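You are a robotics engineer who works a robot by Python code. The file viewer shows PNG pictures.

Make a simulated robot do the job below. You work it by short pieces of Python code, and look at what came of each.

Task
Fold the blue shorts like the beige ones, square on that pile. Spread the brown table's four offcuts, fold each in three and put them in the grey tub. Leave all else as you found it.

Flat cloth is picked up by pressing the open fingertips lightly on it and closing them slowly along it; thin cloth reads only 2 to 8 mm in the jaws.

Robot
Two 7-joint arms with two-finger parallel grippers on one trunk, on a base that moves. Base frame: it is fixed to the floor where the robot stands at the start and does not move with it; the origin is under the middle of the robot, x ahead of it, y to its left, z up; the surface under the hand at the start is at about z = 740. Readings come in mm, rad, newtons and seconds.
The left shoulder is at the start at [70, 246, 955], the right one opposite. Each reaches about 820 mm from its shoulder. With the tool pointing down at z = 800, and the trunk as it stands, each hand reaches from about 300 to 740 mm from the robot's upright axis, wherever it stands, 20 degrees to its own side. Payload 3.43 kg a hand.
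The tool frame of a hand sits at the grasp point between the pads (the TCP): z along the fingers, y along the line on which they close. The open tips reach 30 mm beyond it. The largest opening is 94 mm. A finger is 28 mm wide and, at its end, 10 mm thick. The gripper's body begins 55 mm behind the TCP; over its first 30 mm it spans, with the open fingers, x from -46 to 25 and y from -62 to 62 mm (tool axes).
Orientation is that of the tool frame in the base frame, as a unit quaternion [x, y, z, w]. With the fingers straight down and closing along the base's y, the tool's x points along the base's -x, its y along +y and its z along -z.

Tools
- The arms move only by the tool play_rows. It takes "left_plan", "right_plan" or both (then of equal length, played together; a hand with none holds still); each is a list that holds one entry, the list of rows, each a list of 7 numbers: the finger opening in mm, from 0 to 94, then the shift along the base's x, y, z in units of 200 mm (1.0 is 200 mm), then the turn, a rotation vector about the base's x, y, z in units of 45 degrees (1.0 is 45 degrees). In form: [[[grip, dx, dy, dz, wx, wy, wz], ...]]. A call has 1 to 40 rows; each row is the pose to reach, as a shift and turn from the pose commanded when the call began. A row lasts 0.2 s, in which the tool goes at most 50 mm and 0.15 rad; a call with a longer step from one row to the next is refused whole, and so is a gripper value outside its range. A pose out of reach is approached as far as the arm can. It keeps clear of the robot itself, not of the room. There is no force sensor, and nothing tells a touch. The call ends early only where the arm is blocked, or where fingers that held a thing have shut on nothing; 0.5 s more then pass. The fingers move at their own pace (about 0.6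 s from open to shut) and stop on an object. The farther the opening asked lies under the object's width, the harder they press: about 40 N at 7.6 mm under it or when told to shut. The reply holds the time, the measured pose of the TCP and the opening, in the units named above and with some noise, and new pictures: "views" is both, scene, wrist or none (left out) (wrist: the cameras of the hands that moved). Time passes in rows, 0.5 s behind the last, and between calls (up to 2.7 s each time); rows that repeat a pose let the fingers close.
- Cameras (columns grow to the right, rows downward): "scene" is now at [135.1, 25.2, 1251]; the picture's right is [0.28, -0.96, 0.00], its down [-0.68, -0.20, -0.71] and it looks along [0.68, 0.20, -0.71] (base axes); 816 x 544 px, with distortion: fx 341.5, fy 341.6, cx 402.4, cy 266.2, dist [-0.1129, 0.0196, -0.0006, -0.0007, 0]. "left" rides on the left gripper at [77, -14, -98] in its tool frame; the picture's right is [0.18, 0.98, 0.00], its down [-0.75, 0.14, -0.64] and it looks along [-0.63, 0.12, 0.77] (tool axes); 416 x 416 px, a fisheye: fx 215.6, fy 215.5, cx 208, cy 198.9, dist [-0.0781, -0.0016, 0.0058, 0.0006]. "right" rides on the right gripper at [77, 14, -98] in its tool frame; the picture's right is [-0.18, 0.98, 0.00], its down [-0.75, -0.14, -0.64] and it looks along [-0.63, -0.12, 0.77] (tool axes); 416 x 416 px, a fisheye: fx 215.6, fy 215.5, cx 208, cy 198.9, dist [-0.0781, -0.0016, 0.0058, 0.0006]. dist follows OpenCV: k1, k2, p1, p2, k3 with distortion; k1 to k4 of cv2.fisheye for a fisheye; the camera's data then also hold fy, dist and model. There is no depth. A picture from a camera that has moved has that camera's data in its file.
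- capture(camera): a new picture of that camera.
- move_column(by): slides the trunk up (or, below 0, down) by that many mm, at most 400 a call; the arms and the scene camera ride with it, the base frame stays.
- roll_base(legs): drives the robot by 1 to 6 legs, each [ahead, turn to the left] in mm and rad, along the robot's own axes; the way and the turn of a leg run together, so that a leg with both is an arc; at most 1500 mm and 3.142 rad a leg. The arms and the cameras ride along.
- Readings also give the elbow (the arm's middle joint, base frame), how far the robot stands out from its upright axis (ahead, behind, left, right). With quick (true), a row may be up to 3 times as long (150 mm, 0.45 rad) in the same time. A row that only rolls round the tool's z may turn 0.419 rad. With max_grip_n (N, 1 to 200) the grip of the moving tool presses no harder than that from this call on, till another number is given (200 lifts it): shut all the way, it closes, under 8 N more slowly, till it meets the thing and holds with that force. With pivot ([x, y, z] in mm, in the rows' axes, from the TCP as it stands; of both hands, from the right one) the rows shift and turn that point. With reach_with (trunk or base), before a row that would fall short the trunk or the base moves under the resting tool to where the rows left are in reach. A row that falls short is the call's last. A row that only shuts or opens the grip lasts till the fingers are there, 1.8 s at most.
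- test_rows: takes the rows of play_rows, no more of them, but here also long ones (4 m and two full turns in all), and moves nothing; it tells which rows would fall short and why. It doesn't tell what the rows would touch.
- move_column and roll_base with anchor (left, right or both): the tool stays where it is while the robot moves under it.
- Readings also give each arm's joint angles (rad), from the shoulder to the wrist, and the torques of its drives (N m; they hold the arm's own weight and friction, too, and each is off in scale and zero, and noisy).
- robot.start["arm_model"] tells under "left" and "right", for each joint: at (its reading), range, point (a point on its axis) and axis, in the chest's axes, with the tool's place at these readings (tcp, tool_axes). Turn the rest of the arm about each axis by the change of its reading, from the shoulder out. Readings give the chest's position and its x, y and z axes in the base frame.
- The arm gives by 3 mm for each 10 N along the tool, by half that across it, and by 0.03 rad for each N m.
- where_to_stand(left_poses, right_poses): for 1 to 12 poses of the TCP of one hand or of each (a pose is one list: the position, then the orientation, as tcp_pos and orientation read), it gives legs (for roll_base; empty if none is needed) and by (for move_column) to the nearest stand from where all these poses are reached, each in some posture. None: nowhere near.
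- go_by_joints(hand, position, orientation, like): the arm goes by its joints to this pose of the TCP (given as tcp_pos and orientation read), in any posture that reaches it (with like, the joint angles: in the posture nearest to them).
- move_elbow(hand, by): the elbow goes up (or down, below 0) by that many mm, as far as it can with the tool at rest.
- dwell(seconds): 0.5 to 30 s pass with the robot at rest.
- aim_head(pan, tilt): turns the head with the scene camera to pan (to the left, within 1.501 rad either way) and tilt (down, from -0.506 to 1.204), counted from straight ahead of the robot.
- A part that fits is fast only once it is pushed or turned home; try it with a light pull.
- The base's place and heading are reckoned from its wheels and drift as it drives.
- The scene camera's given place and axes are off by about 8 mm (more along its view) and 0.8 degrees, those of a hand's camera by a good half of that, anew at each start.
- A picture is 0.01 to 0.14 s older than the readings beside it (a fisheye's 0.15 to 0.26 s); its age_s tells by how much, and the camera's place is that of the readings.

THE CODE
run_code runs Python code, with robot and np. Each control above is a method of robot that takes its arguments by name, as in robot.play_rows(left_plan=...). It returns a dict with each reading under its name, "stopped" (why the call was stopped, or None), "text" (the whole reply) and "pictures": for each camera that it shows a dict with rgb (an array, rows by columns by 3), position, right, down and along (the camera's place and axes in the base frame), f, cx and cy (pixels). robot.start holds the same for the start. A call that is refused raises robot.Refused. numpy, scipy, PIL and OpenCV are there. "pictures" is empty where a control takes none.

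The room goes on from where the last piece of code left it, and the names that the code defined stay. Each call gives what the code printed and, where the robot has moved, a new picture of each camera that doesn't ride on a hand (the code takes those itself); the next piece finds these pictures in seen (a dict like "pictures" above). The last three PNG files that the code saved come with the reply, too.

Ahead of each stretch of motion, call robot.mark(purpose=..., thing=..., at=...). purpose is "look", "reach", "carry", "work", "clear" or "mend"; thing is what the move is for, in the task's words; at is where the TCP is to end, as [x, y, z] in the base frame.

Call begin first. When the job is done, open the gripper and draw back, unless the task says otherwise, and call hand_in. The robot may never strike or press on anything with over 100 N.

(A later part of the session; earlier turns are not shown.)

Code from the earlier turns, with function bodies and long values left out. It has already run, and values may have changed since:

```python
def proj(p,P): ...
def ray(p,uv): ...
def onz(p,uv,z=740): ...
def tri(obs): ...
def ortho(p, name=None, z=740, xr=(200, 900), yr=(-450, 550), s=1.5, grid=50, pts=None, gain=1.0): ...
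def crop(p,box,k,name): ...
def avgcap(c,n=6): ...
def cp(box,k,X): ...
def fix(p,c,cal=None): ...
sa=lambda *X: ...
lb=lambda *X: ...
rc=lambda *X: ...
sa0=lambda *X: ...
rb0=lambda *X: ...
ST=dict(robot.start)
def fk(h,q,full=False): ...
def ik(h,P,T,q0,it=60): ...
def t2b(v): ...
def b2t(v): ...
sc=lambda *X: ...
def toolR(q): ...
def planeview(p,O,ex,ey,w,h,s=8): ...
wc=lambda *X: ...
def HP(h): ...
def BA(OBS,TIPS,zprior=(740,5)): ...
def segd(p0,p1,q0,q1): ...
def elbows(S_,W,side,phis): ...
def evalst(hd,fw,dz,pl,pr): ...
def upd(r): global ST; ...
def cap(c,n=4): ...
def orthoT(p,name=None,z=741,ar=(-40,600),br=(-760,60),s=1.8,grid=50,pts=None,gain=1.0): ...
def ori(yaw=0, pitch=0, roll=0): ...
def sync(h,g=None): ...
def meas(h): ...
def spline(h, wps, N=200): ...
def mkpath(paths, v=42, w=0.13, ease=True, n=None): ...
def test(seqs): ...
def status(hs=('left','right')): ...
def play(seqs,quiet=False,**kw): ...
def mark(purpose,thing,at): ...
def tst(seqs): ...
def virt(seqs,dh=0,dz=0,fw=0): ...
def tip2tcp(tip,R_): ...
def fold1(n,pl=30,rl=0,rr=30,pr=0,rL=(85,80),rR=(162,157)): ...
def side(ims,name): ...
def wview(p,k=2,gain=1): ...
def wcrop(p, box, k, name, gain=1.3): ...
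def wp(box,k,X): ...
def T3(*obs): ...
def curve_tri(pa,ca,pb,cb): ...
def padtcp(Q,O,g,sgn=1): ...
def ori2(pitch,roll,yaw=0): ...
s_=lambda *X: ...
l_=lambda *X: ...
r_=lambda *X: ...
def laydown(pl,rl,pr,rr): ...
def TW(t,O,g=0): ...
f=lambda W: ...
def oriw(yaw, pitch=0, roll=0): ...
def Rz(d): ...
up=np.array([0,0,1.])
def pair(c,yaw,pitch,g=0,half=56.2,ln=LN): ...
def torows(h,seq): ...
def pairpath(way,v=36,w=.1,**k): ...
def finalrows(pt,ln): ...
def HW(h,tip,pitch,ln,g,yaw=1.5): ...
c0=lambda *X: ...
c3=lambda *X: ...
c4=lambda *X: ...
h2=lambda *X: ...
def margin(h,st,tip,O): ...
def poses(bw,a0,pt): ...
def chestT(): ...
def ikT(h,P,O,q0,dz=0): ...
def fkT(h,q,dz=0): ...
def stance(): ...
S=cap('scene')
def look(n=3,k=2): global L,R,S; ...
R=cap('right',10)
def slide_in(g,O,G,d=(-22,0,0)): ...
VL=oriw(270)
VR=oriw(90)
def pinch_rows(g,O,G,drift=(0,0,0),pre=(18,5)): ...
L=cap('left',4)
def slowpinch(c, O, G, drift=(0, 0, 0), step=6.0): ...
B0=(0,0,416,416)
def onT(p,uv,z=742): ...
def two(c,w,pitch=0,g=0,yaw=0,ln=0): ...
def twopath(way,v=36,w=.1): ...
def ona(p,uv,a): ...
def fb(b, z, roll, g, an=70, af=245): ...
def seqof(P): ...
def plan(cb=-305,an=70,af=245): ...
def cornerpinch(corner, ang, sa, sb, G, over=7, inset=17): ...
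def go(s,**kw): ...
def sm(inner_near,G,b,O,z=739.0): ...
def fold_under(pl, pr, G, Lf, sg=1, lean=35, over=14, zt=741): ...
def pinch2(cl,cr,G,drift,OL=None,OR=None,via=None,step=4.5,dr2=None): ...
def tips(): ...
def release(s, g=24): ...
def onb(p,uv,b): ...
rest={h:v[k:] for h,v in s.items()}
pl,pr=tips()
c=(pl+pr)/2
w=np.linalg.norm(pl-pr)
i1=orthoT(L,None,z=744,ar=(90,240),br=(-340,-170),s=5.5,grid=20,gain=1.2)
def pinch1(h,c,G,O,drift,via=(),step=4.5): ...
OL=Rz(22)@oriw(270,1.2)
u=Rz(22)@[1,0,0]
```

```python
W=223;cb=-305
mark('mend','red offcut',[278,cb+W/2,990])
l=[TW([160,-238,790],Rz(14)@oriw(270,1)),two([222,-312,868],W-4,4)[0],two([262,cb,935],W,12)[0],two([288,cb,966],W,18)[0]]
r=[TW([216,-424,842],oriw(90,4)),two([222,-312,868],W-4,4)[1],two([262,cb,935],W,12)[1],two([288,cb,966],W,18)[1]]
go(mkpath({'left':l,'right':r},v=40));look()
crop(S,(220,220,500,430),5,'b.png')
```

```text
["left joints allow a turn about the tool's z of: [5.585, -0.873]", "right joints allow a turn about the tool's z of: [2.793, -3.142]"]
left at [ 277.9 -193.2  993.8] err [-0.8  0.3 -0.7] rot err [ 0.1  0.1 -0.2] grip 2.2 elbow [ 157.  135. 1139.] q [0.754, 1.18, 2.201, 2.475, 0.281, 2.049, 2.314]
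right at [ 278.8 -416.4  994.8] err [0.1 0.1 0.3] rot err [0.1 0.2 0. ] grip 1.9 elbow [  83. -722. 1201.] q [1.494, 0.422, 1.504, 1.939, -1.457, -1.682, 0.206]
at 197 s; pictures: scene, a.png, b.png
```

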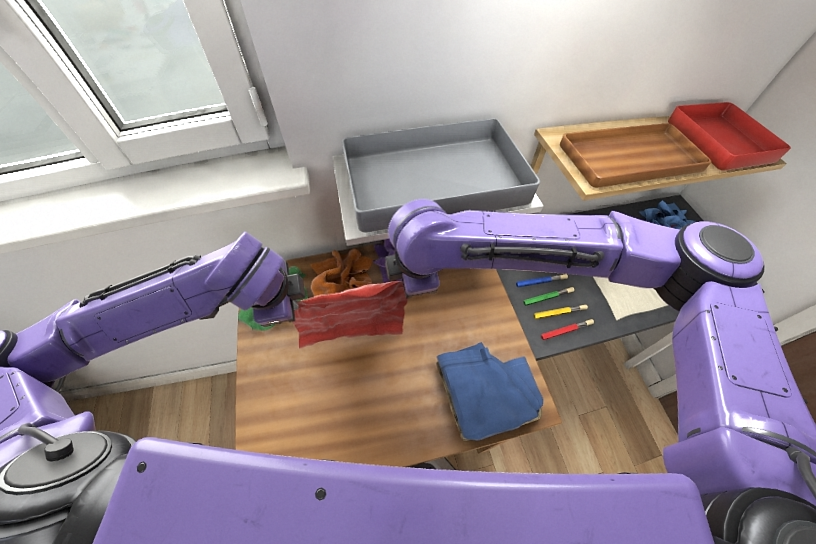

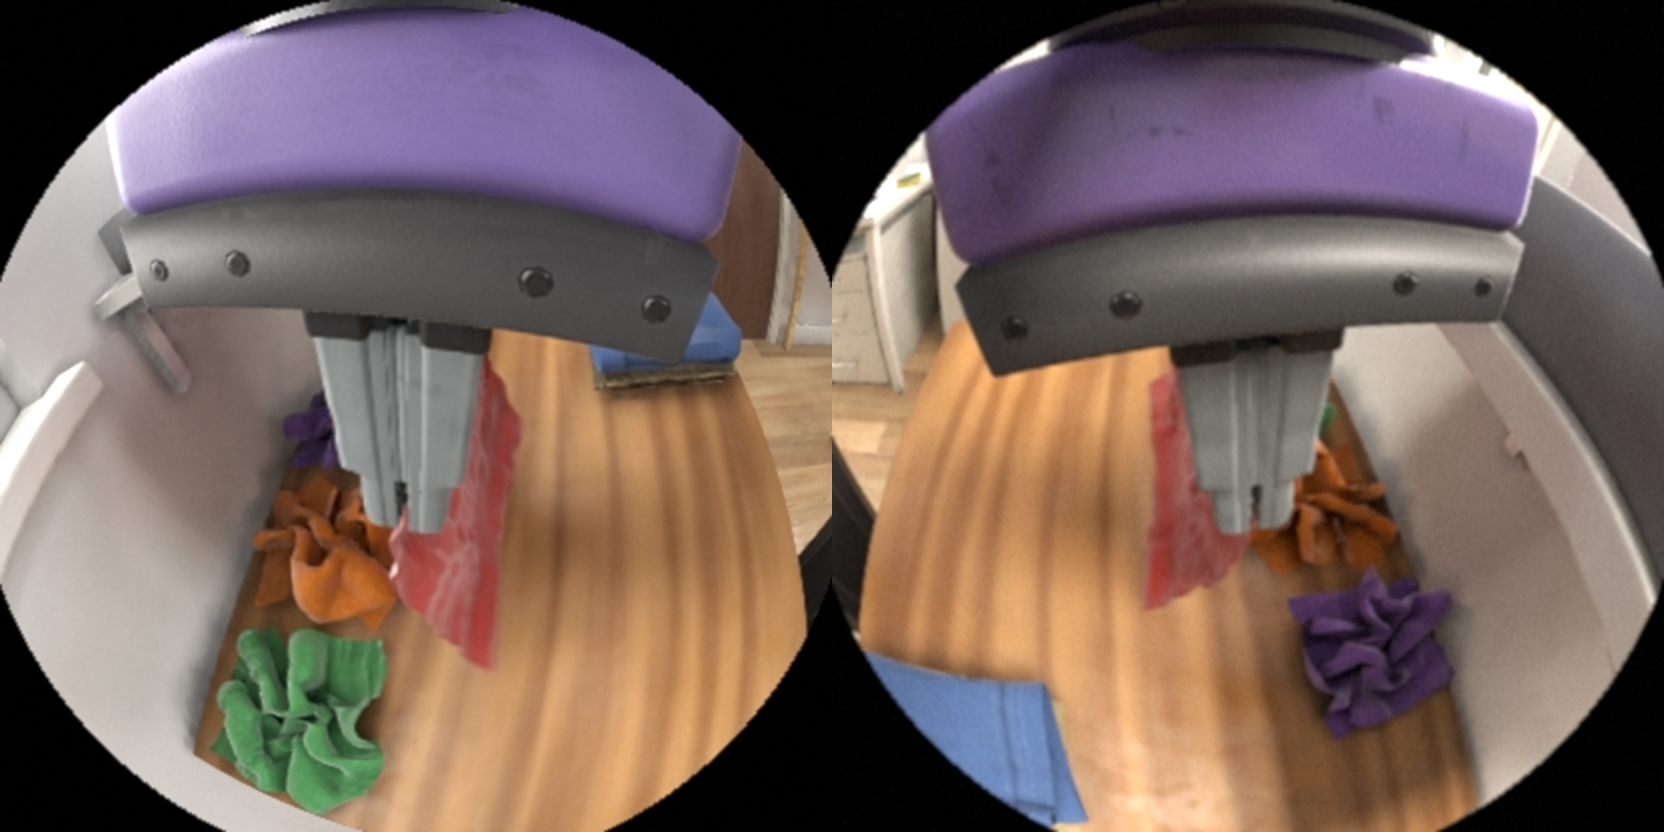

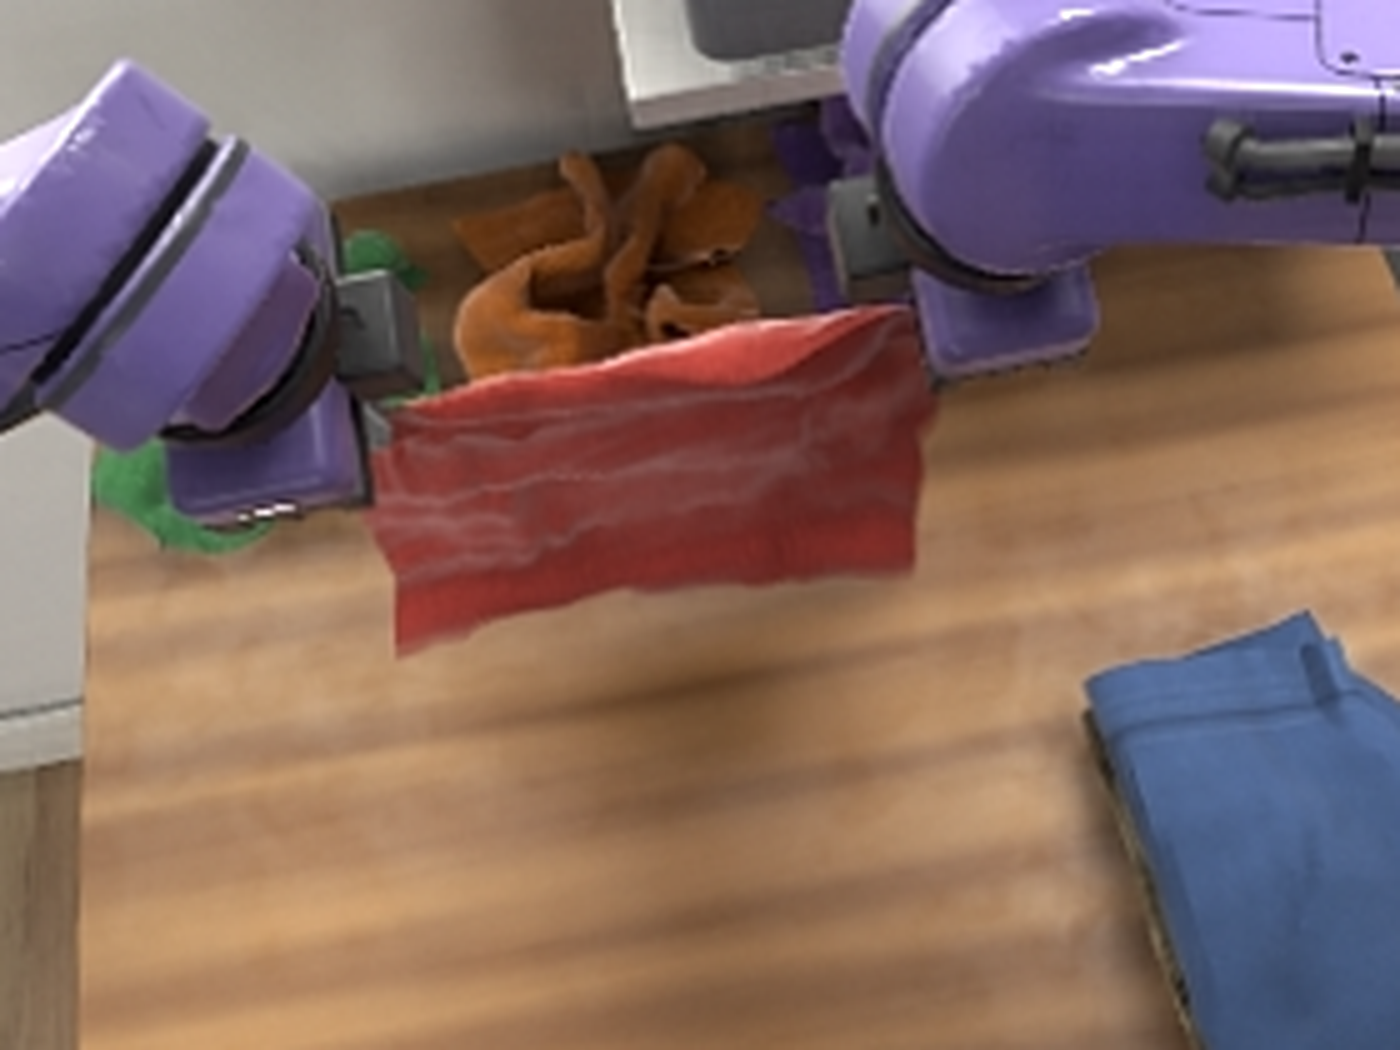

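```python
box=(220,220,500,430)
print(T3((S,cp(box,5,(397,658))),(L,wp(B0,2,(492,670)))),T3((S,cp(box,5,(912,570))),(R,wp(B0,2,(1146-832,609)))))
side([wcrop(L,(180,240,280,345),9,None,1.3),wcrop(R,(140,220,240,325),9,None,1.3)],'a.png')
for X in [(403,530),(392,572),(400,595),(420,612),(440,635),(465,652),(492,670)]: print(X,[onb(L,wp(B0,2,X),b)[[0,2]] for b in (-178,-186)])
for X in [(1247,540),(1232,565),(1215,585),(1190,592),(1170,600),(1146,609)]: print(X,[onb(R,wp(B0,2,(X[0]-832,X[1])),b)[[0,2]] for b in (-412,-420)])
```

```text
(array([ 277.8, -163.3,  784. ]), [6.5, 6.5]) (array([ 271.4, -393.6,  772.4]), [3.7, 3.7])
(403, 530) [array([284.3, 970.3]), array([291.1, 955.7])]
(392, 572) [array([300.9, 936. ]), array([310. , 916.7])]
(400, 595) [array([307.3, 909.2]), array([317.3, 886.1])]
(420, 612) [array([305.5, 885. ]), array([315.3, 858.6])]
(440, 635) [array([307.6, 839. ]), array([317.7, 806.3])]
(465, 652) [array([302.4, 791.7]), array([311.7, 752.4])]
(492, 670) [array([294.7, 715.2]), array([303. , 665.4])]
(1247, 540) [array([299.8, 930. ]), array([293.2, 945.5])]
(1232, 565) [array([300.8, 903.6]), array([294.1, 921.8])]
(1215, 585) [array([299. , 877.1]), array([292.5, 898. ])]
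(1190, 592) [array([287.4, 867.2]), array([282. , 889.2])]
(1170, 600) [array([278.3, 854.1]), array([273.9, 877.4])]
(1146, 609) [array([266.2, 837.1]), array([263. , 862.1])]
at 197 s; pictures: a.png
```

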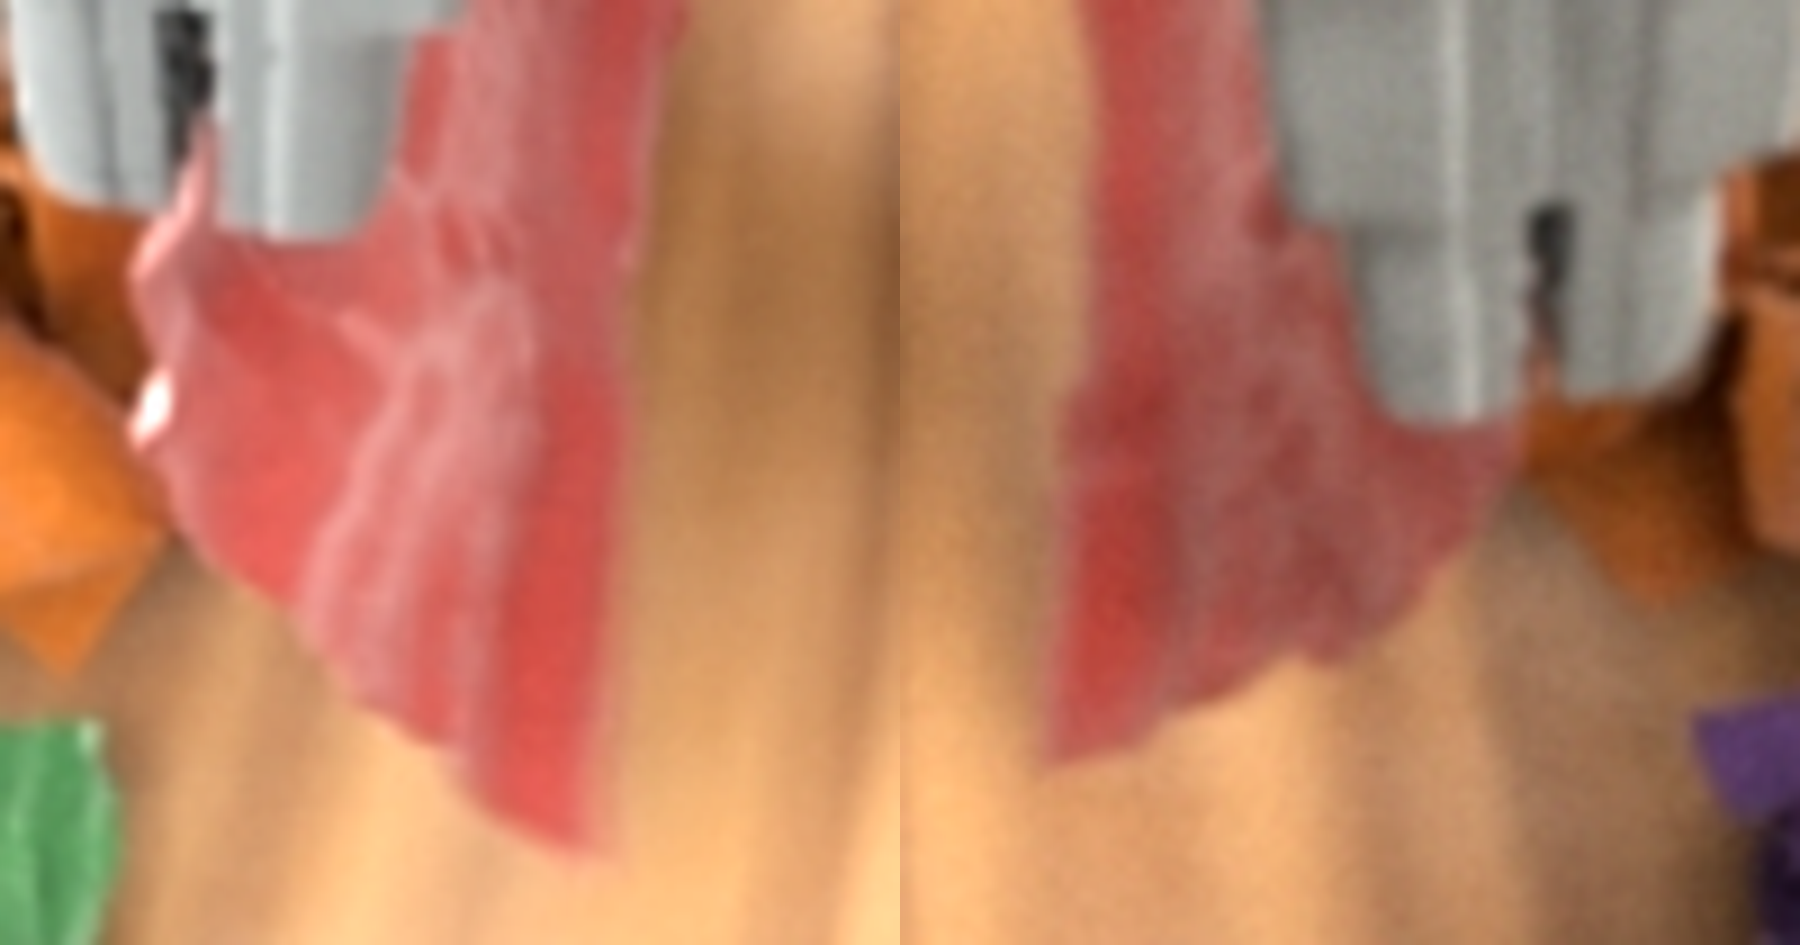

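```python
look(6)
side([wcrop(L,(180,240,280,345),7,None,1.3),wcrop(R,(140,220,240,325),7,None,1.3)],'a.png')
crop(S,(280,260,430,365),9,'b.png')
```

```text
at 197 s; pictures: a.png, b.png
```

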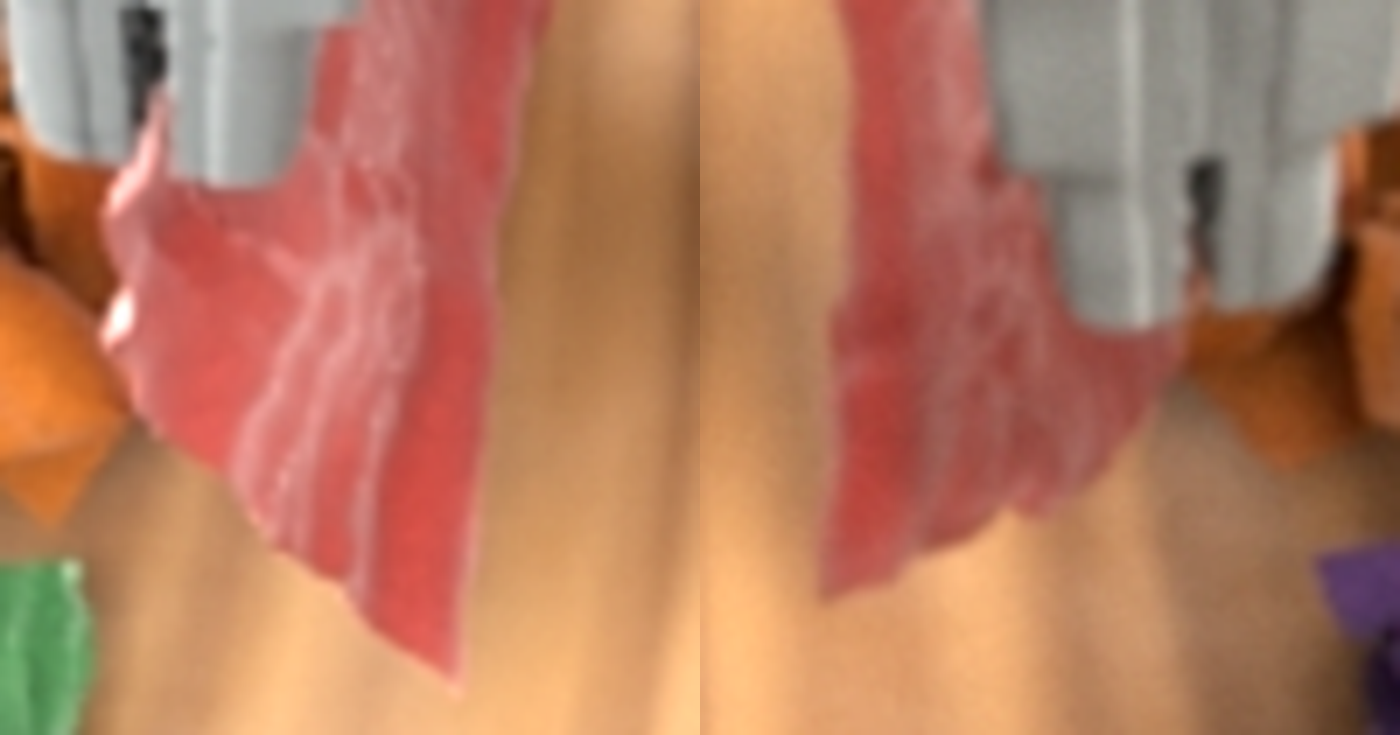

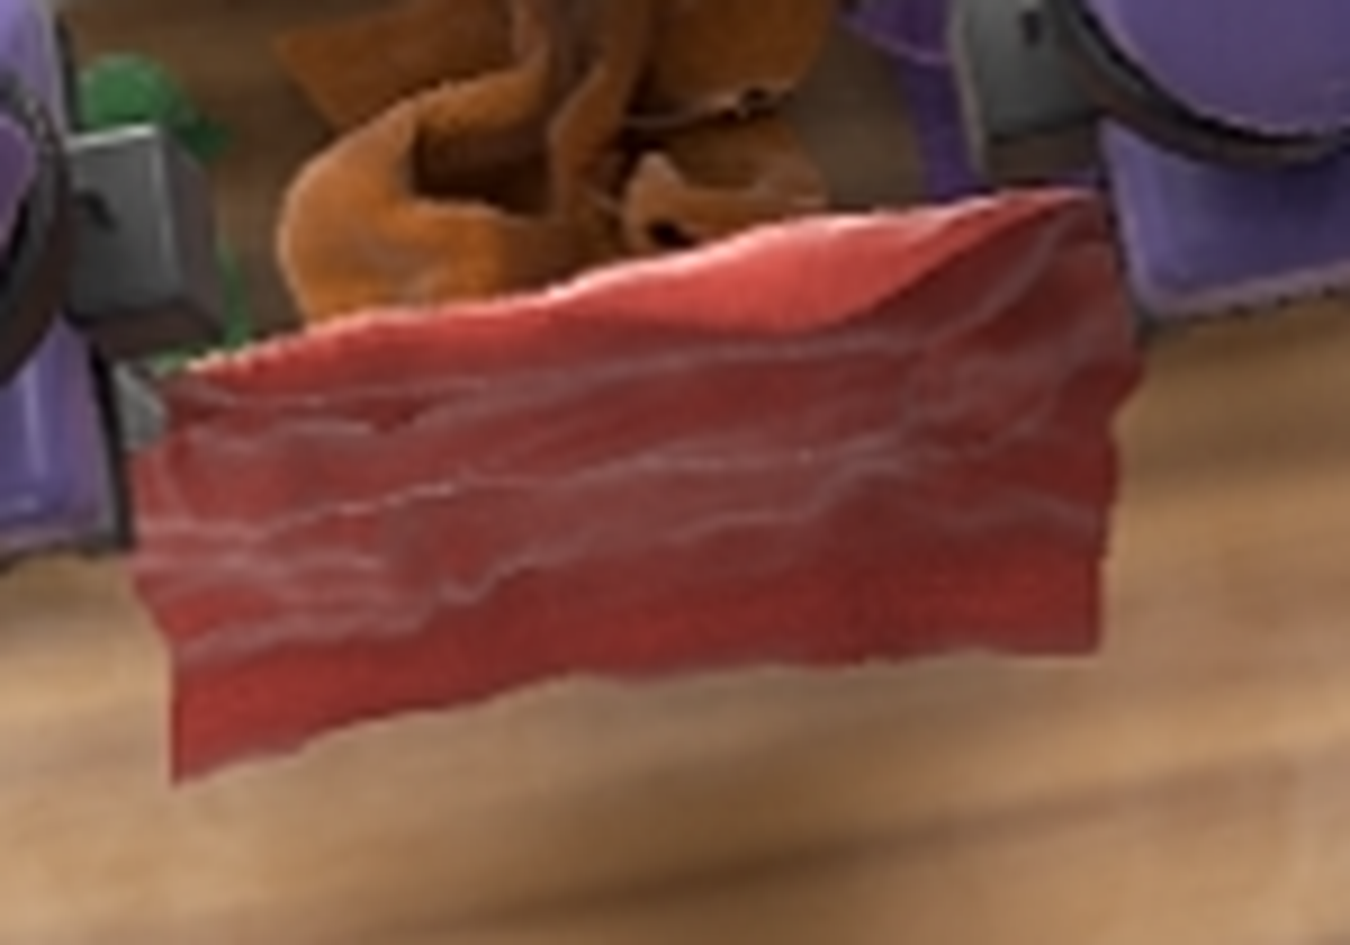

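```python
bx=(280,260,430,365)
print(T3((S,cp(bx,9,(175,783))),(L,wp((180,240,280,345),7,(460,695)))),T3((S,cp(bx,9,(1098,652))),(R,wp((140,220,240,325),7,(822-700,600)))))
cb=-308
s=twopath([([286,cb,938],W,15),([258,cb,922],W,8),([215,cb,903],W,0),([165,cb,858],W,-7),([122,cb,795],W,-6),([92,cb,752],W,-1),([84,cb,739.0],W,0)],v=26)
print(len(s['left']),tst(s))
mark('mend','red offcut',[84,cb+W/2,769])
k=5
go({h:v[:k] for h,v in s.items()});look();rest={h:v[k:] for h,v in s.items()}
crop(S,(260,260,450,420),7,'b.png')
```

```text
(array([ 283.1, -160.8,  783. ]), [0.2, 0.2]) (array([ 273.5, -394.6,  773.1]), [1.8, 1.8])
13 every row is in reach
["left joints allow a turn about the tool's z of: [5.76, -0.873]", "right joints allow a turn about the tool's z of: [3.665, -3.316]"]
left at [ 201.9 -196.2  922.5] err [-0.4  0.3 -0.9] rot err [ 0.1  0.2 -0.1] grip 2.2 elbow [ 145.  133. 1114.] q [0.581, 1.143, 2.14, 2.436, 0.445, 1.976, 2.379]
right at [ 202.6 -419.   923.7] err [0.3 0.5 0.3] rot err [ 0.  -0.1  0.1] grip 1.9 elbow [  78. -723. 1172.] q [1.396, 0.429, 1.414, 1.937, -1.253, -1.714, 0.199]
at 199 s; pictures: scene, a.png, b.png
```

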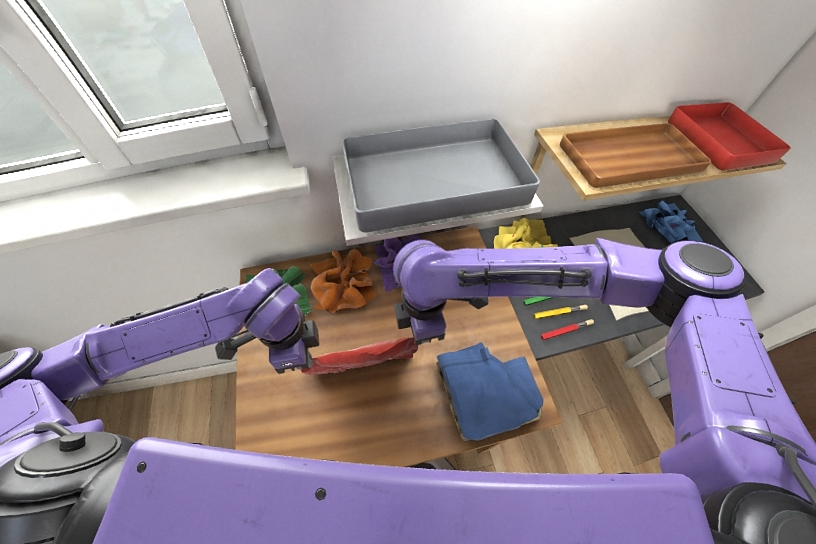

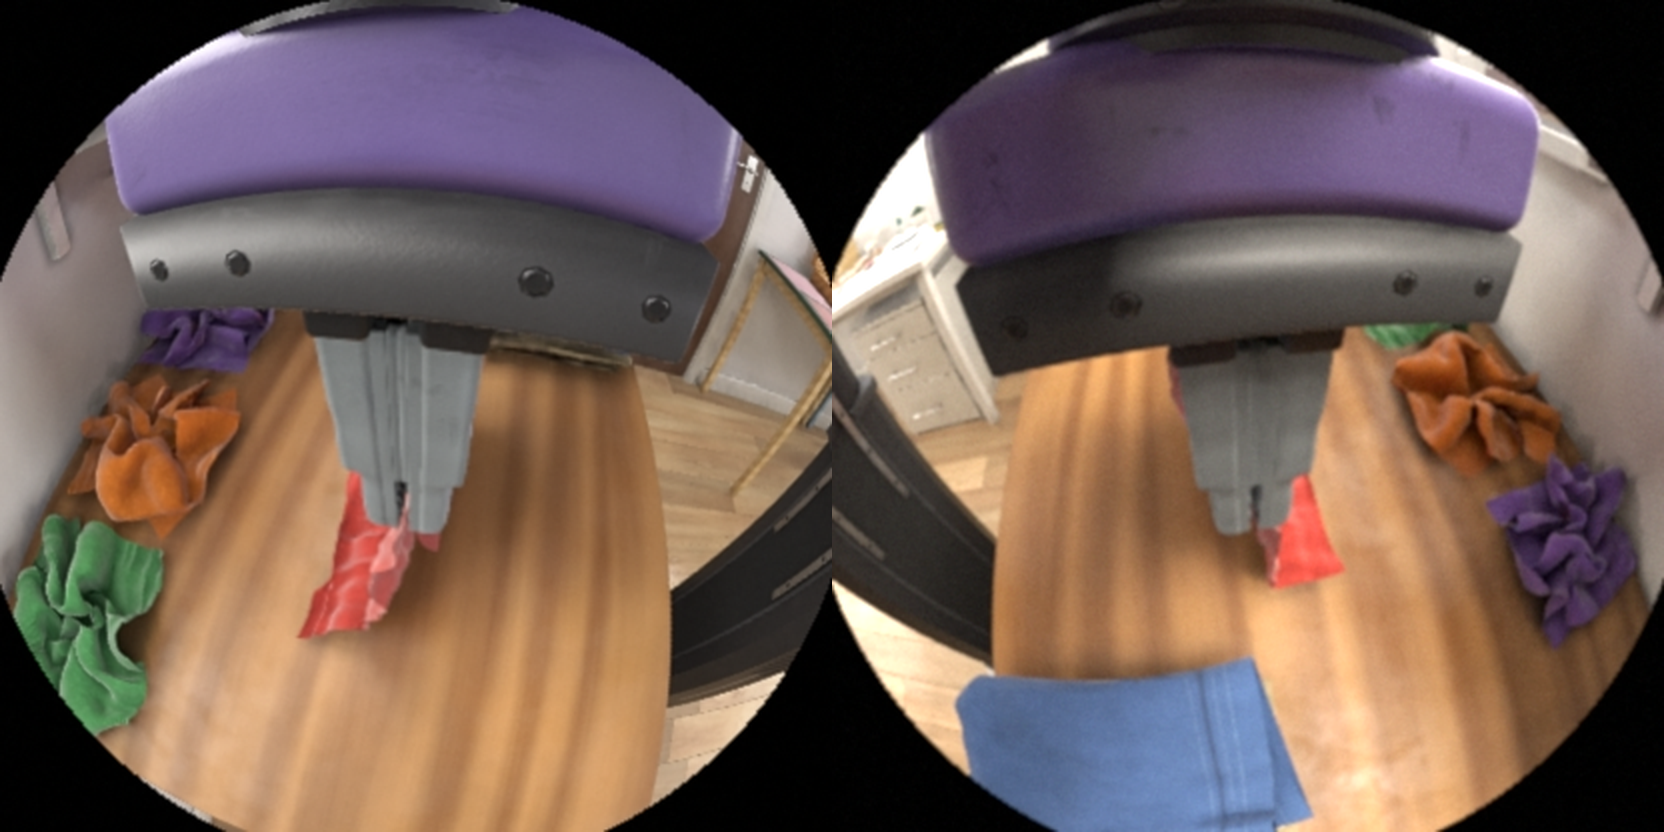

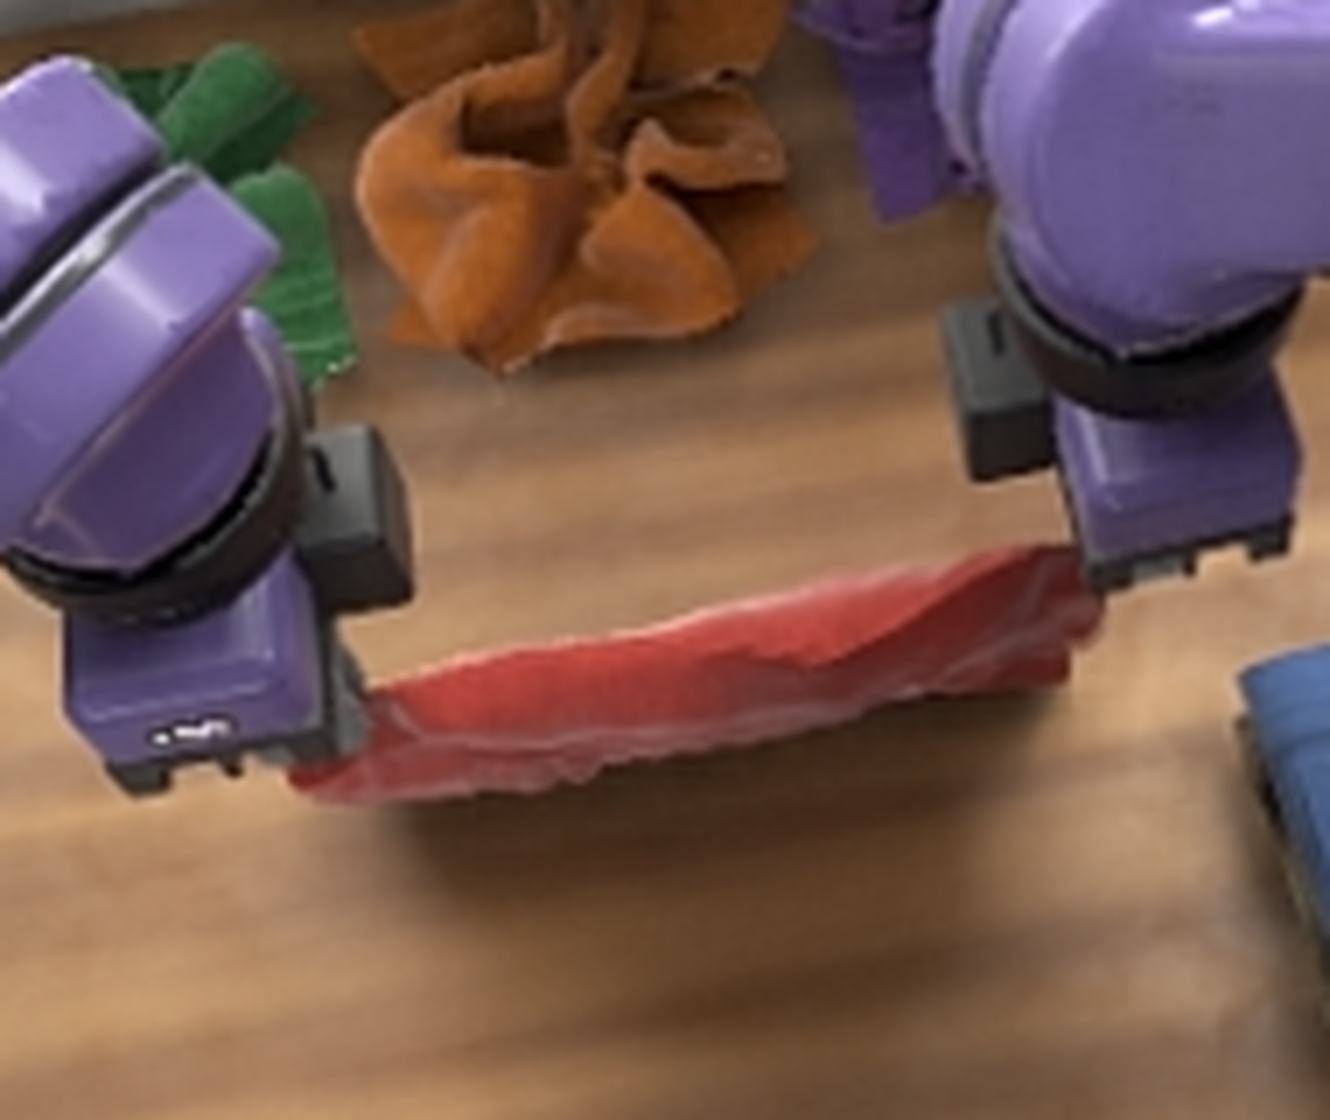

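```python
fl=onT(L,wp(B0,2,(298,638)));fr=onT(R,wp(B0,2,(1342-832,571)));print(fl,fr)
ae=min(84,(fl[0]+fr[0])/2-186);print(ae)
def unpinch(c,w,G,sg,yaw=0,z=739.0,g0=2,pitch=0):
    # opens with the inner fingers staying; sg: side toward which the outer fingers go (+1 far)
    u=Rz(yaw)@[sg,0,0];c=np.array([c[0],c[1],z])
    gs=np.linspace(13,G,max(2,int(round((G-13)/7))+1))
    return seqof([two(c+u*(g-g0)/2,w,pitch,g,yaw) for g in gs]+[two(c+u*(G-g0)/2+[0,0,.05],w,pitch,G,yaw)])
def cat(*ss): return {h:sum([list(s[h]) for s in ss],[]) for h in ss[0]}
s=twopath([([160,cb,852],W,-7),([ae+36,cb,795],W,-7),([ae+8,cb,752],W,-1),([ae,cb,739.0],W,0)],v=26)
s=cat(s,unpinch([ae,cb],W,44,-1))
go(s);look()
orthoT(S,'b.png',z=743,ar=(0,340),br=(-480,-120),s=3.2)
```

```text
[ 264.6 -163.1  742. ] [ 268.4 -400.4  742. ]
80.5
["left joints allow a turn about the tool's z of: [6.283, -0.873]", "right joints allow a turn about the tool's z of: [2.793, -3.84]"]
left at [  60.  -196.9  771. ] err [ 0.5 -0.4  2. ] rot err [-0.2 -0.2  0.1] grip 43.7 elbow [  83.  127. 1049.] q [0.157, 1.011, 1.785, 2.358, -0.159, 1.658, 2.747]
right at [  60.4 -418.7  771.3] err [0.9 0.8 2.2] rot err [-0.  -0.2 -0.1] grip 43.3 elbow [  27. -731. 1080.] q [1.049, 0.503, 1.126, 2.091, -1.915, -1.51, 0.403]
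at 203 s; pictures: scene, a.png, b.png
```

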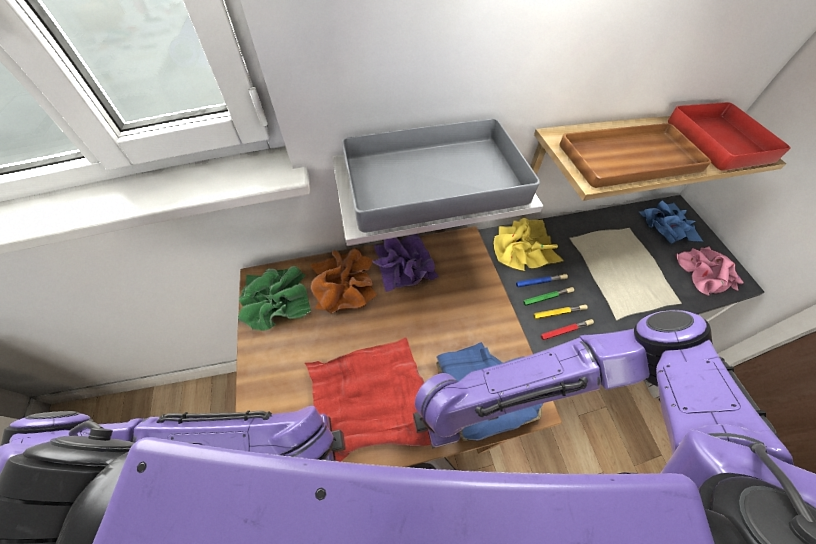

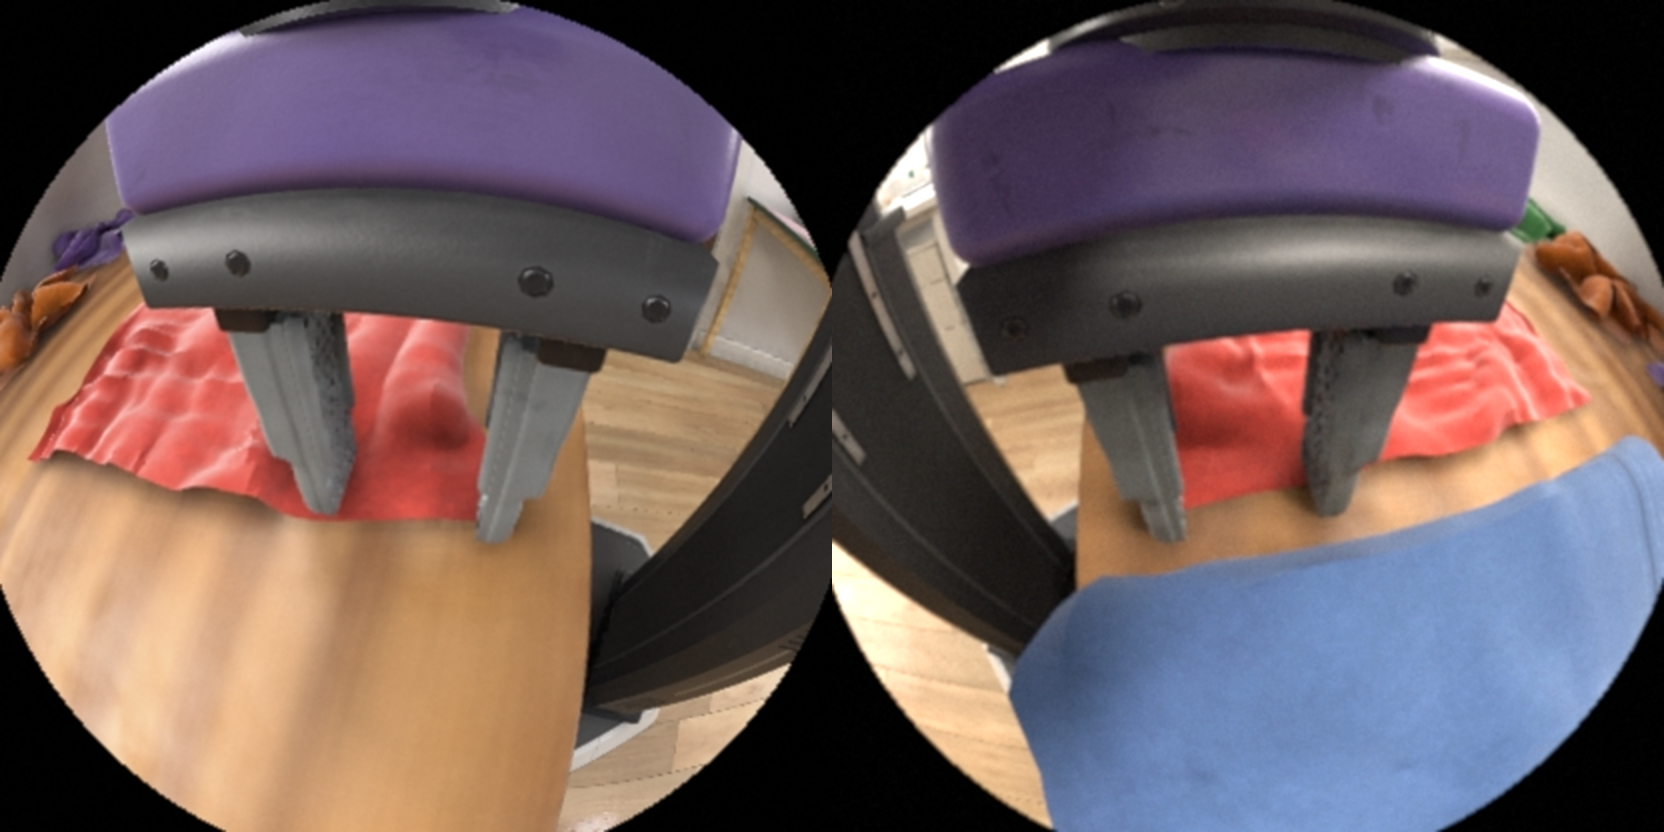

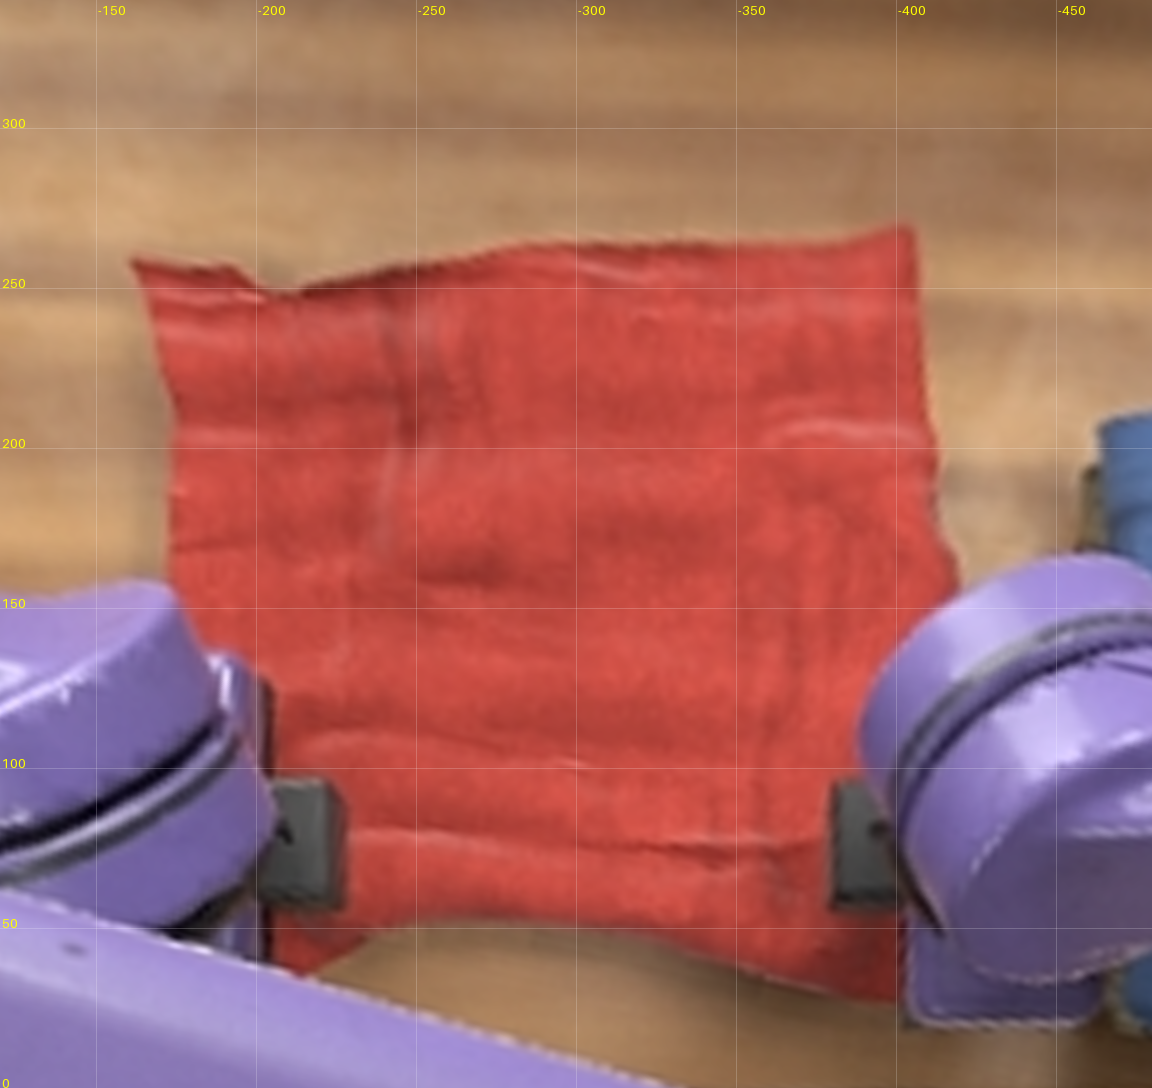

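```python
def grips(): return [ST[h+'_grip_width'] for h in ('left','right')]
def held(): 
    if min(grips())<1.0: raise RuntimeError('empty jaw %s'%grips())
mark('reach','red offcut',[170,-188,769])
pl,pr=tips()
via=([TW(pl+[2,0,16],VL,44),TW([120,-192,782],VL,48)],[TW(pr+[2,0,16],VR,44),TW([120,-408,782],VR,48)])
go(pinch2([189,-188,738.8],[189,-397,738.8],48,(-14,0,0),via=via));held()
pl,pr=tips();c=(pl+pr)/2;w=np.linalg.norm(pl-pr);cb=-305
mark('work','red offcut',[225,cb+w/2,925])
go(twopath([([c[0]+2,c[1]-1,775],w,0),([196,cb+4,845],w,0),([228,cb,897],w,0)],v=36));look()
crop(S,(260,260,450,420),7,'b.png')
```

```text
["left joints allow a turn about the tool's z of: [6.283, -0.873]", "right joints allow a turn about the tool's z of: [2.967, -3.142]"]
left at [ 175.8 -188.4  771. ] err [ 0.8 -0.4  2.1] rot err [ 0.1 -0.1 -0.1] grip 8.1 elbow [ 113.  124. 1065.] q [0.314, 1.038, 1.962, 2.187, 0.194, 1.58, 2.529]
right at [ 176.3 -397.   771.5] err [1.3 0.  2.6] rot err [ 0.3 -0.2 -0.1] grip 6.7 elbow [  64. -689. 1087.] q [1.098, 0.323, 1.267, 1.73, -1.702, -1.456, 0.134]
["left joints allow a turn about the tool's z of: [5.585, -1.047]", "right joints allow a turn about the tool's z of: [3.665, -3.316]"]
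left at [ 227.8 -200.3  926.8] err [-0.2  0.2 -0.2] rot err [ 0.2  0.3 -0.1] grip 8.1 elbow [ 153.  127. 1113.] q [0.641, 1.117, 2.131, 2.377, 0.445, 1.991, 2.337]
right at [ 228.5 -409.6  927.8] err [ 0.5 -0.1  0.8] rot err [ 0.3 -0.  -0.1] grip 6.3 elbow [  85. -710. 1169.] q [1.388, 0.377, 1.447, 1.854, -1.262, -1.721, 0.169]
at 209 s; pictures: scene, a.png, b.png
```

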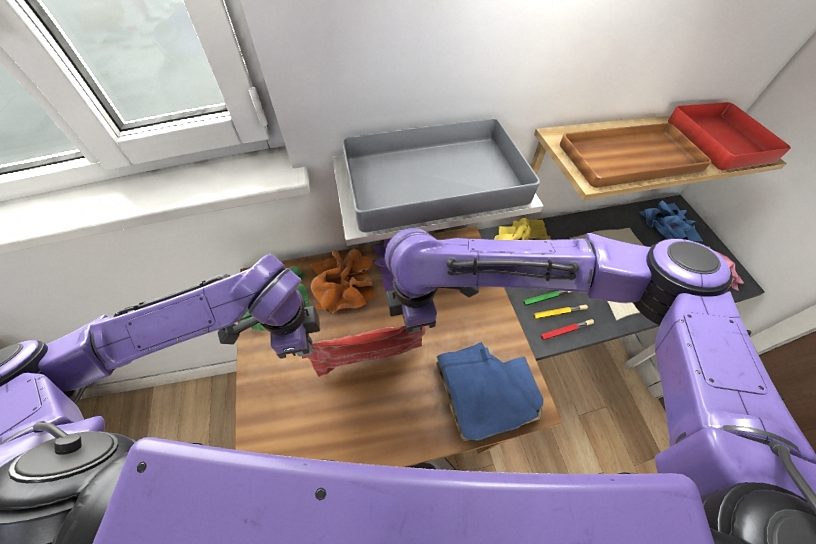

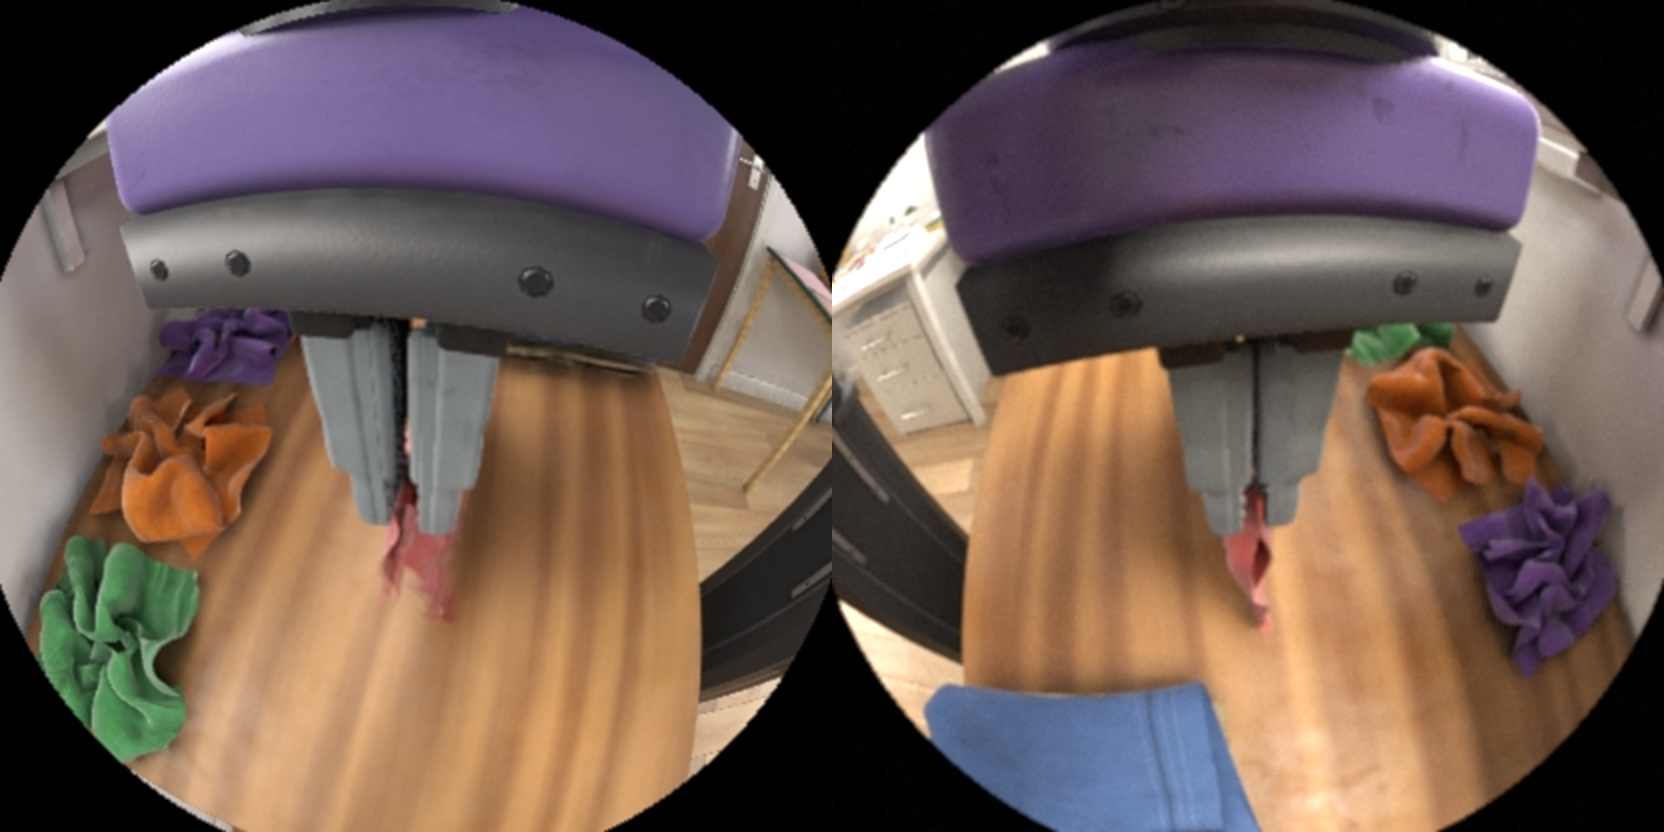

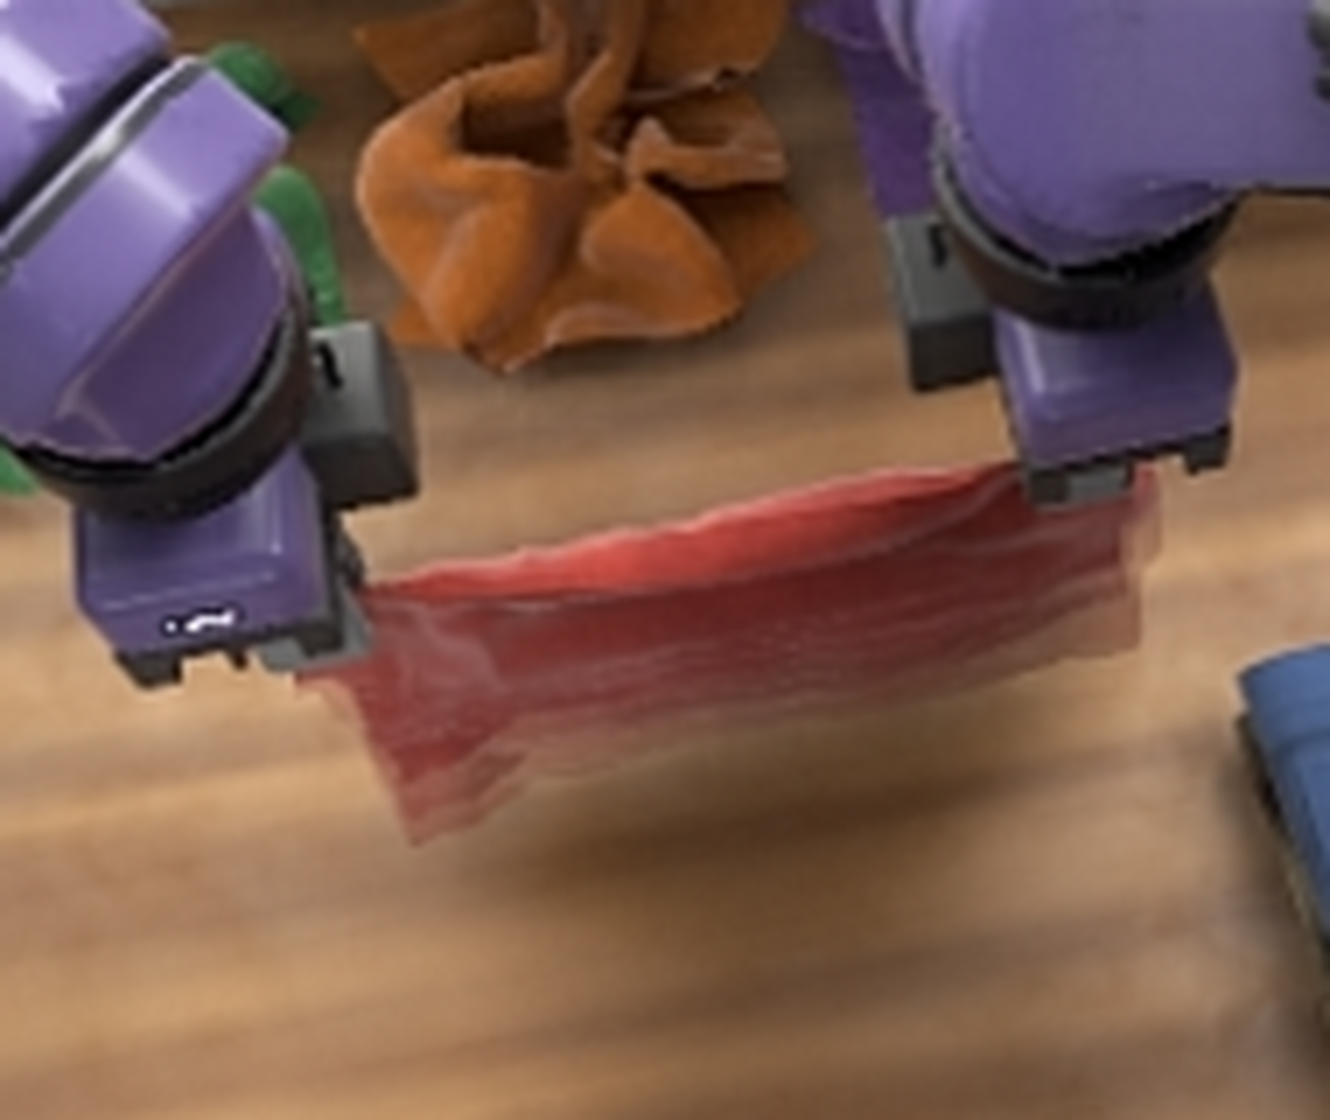

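```python
mark('work','red offcut',[128,cb+w/2,840])
go(twopath([([221,cb,880],w,0),([196,cb,866],w,-3),([160,cb,840],w,-7),([124,cb,810],w,-10)],v=22));look()
i1=orthoT(L,None,z=743,ar=(60,260),br=(-300,-150),s=4.5,grid=20,gain=1.1)
i2=orthoT(R,None,z=743,ar=(60,260),br=(-470,-320),s=4.5,grid=20,gain=1.1);side([i1,i2],'c.png')
orthoT(S,'b.png',z=743,ar=(40,300),br=(-480,-120),s=3.2)
```

```text
["left joints allow a turn about the tool's z of: [6.283, -0.873]", "right joints allow a turn about the tool's z of: [2.793, -3.316]"]
left at [ 128.5 -200.   839.2] err [-0.7  0.5 -0.3] rot err [ 0.2  0.2 -0. ] grip 8.1 elbow [ 120.  128. 1077.] q [0.365, 1.075, 2.009, 2.381, 0.347, 1.813, 2.492]
right at [ 129.7 -409.2  839.7] err [0.5 0.3 0.2] rot err [ 0.1  0.3 -0. ] grip 6.3 elbow [  63. -717. 1120.] q [1.211, 0.419, 1.307, 1.944, -1.368, -1.642, 0.223]
at 211 s; pictures: scene, a.png, c.png, b.png
```

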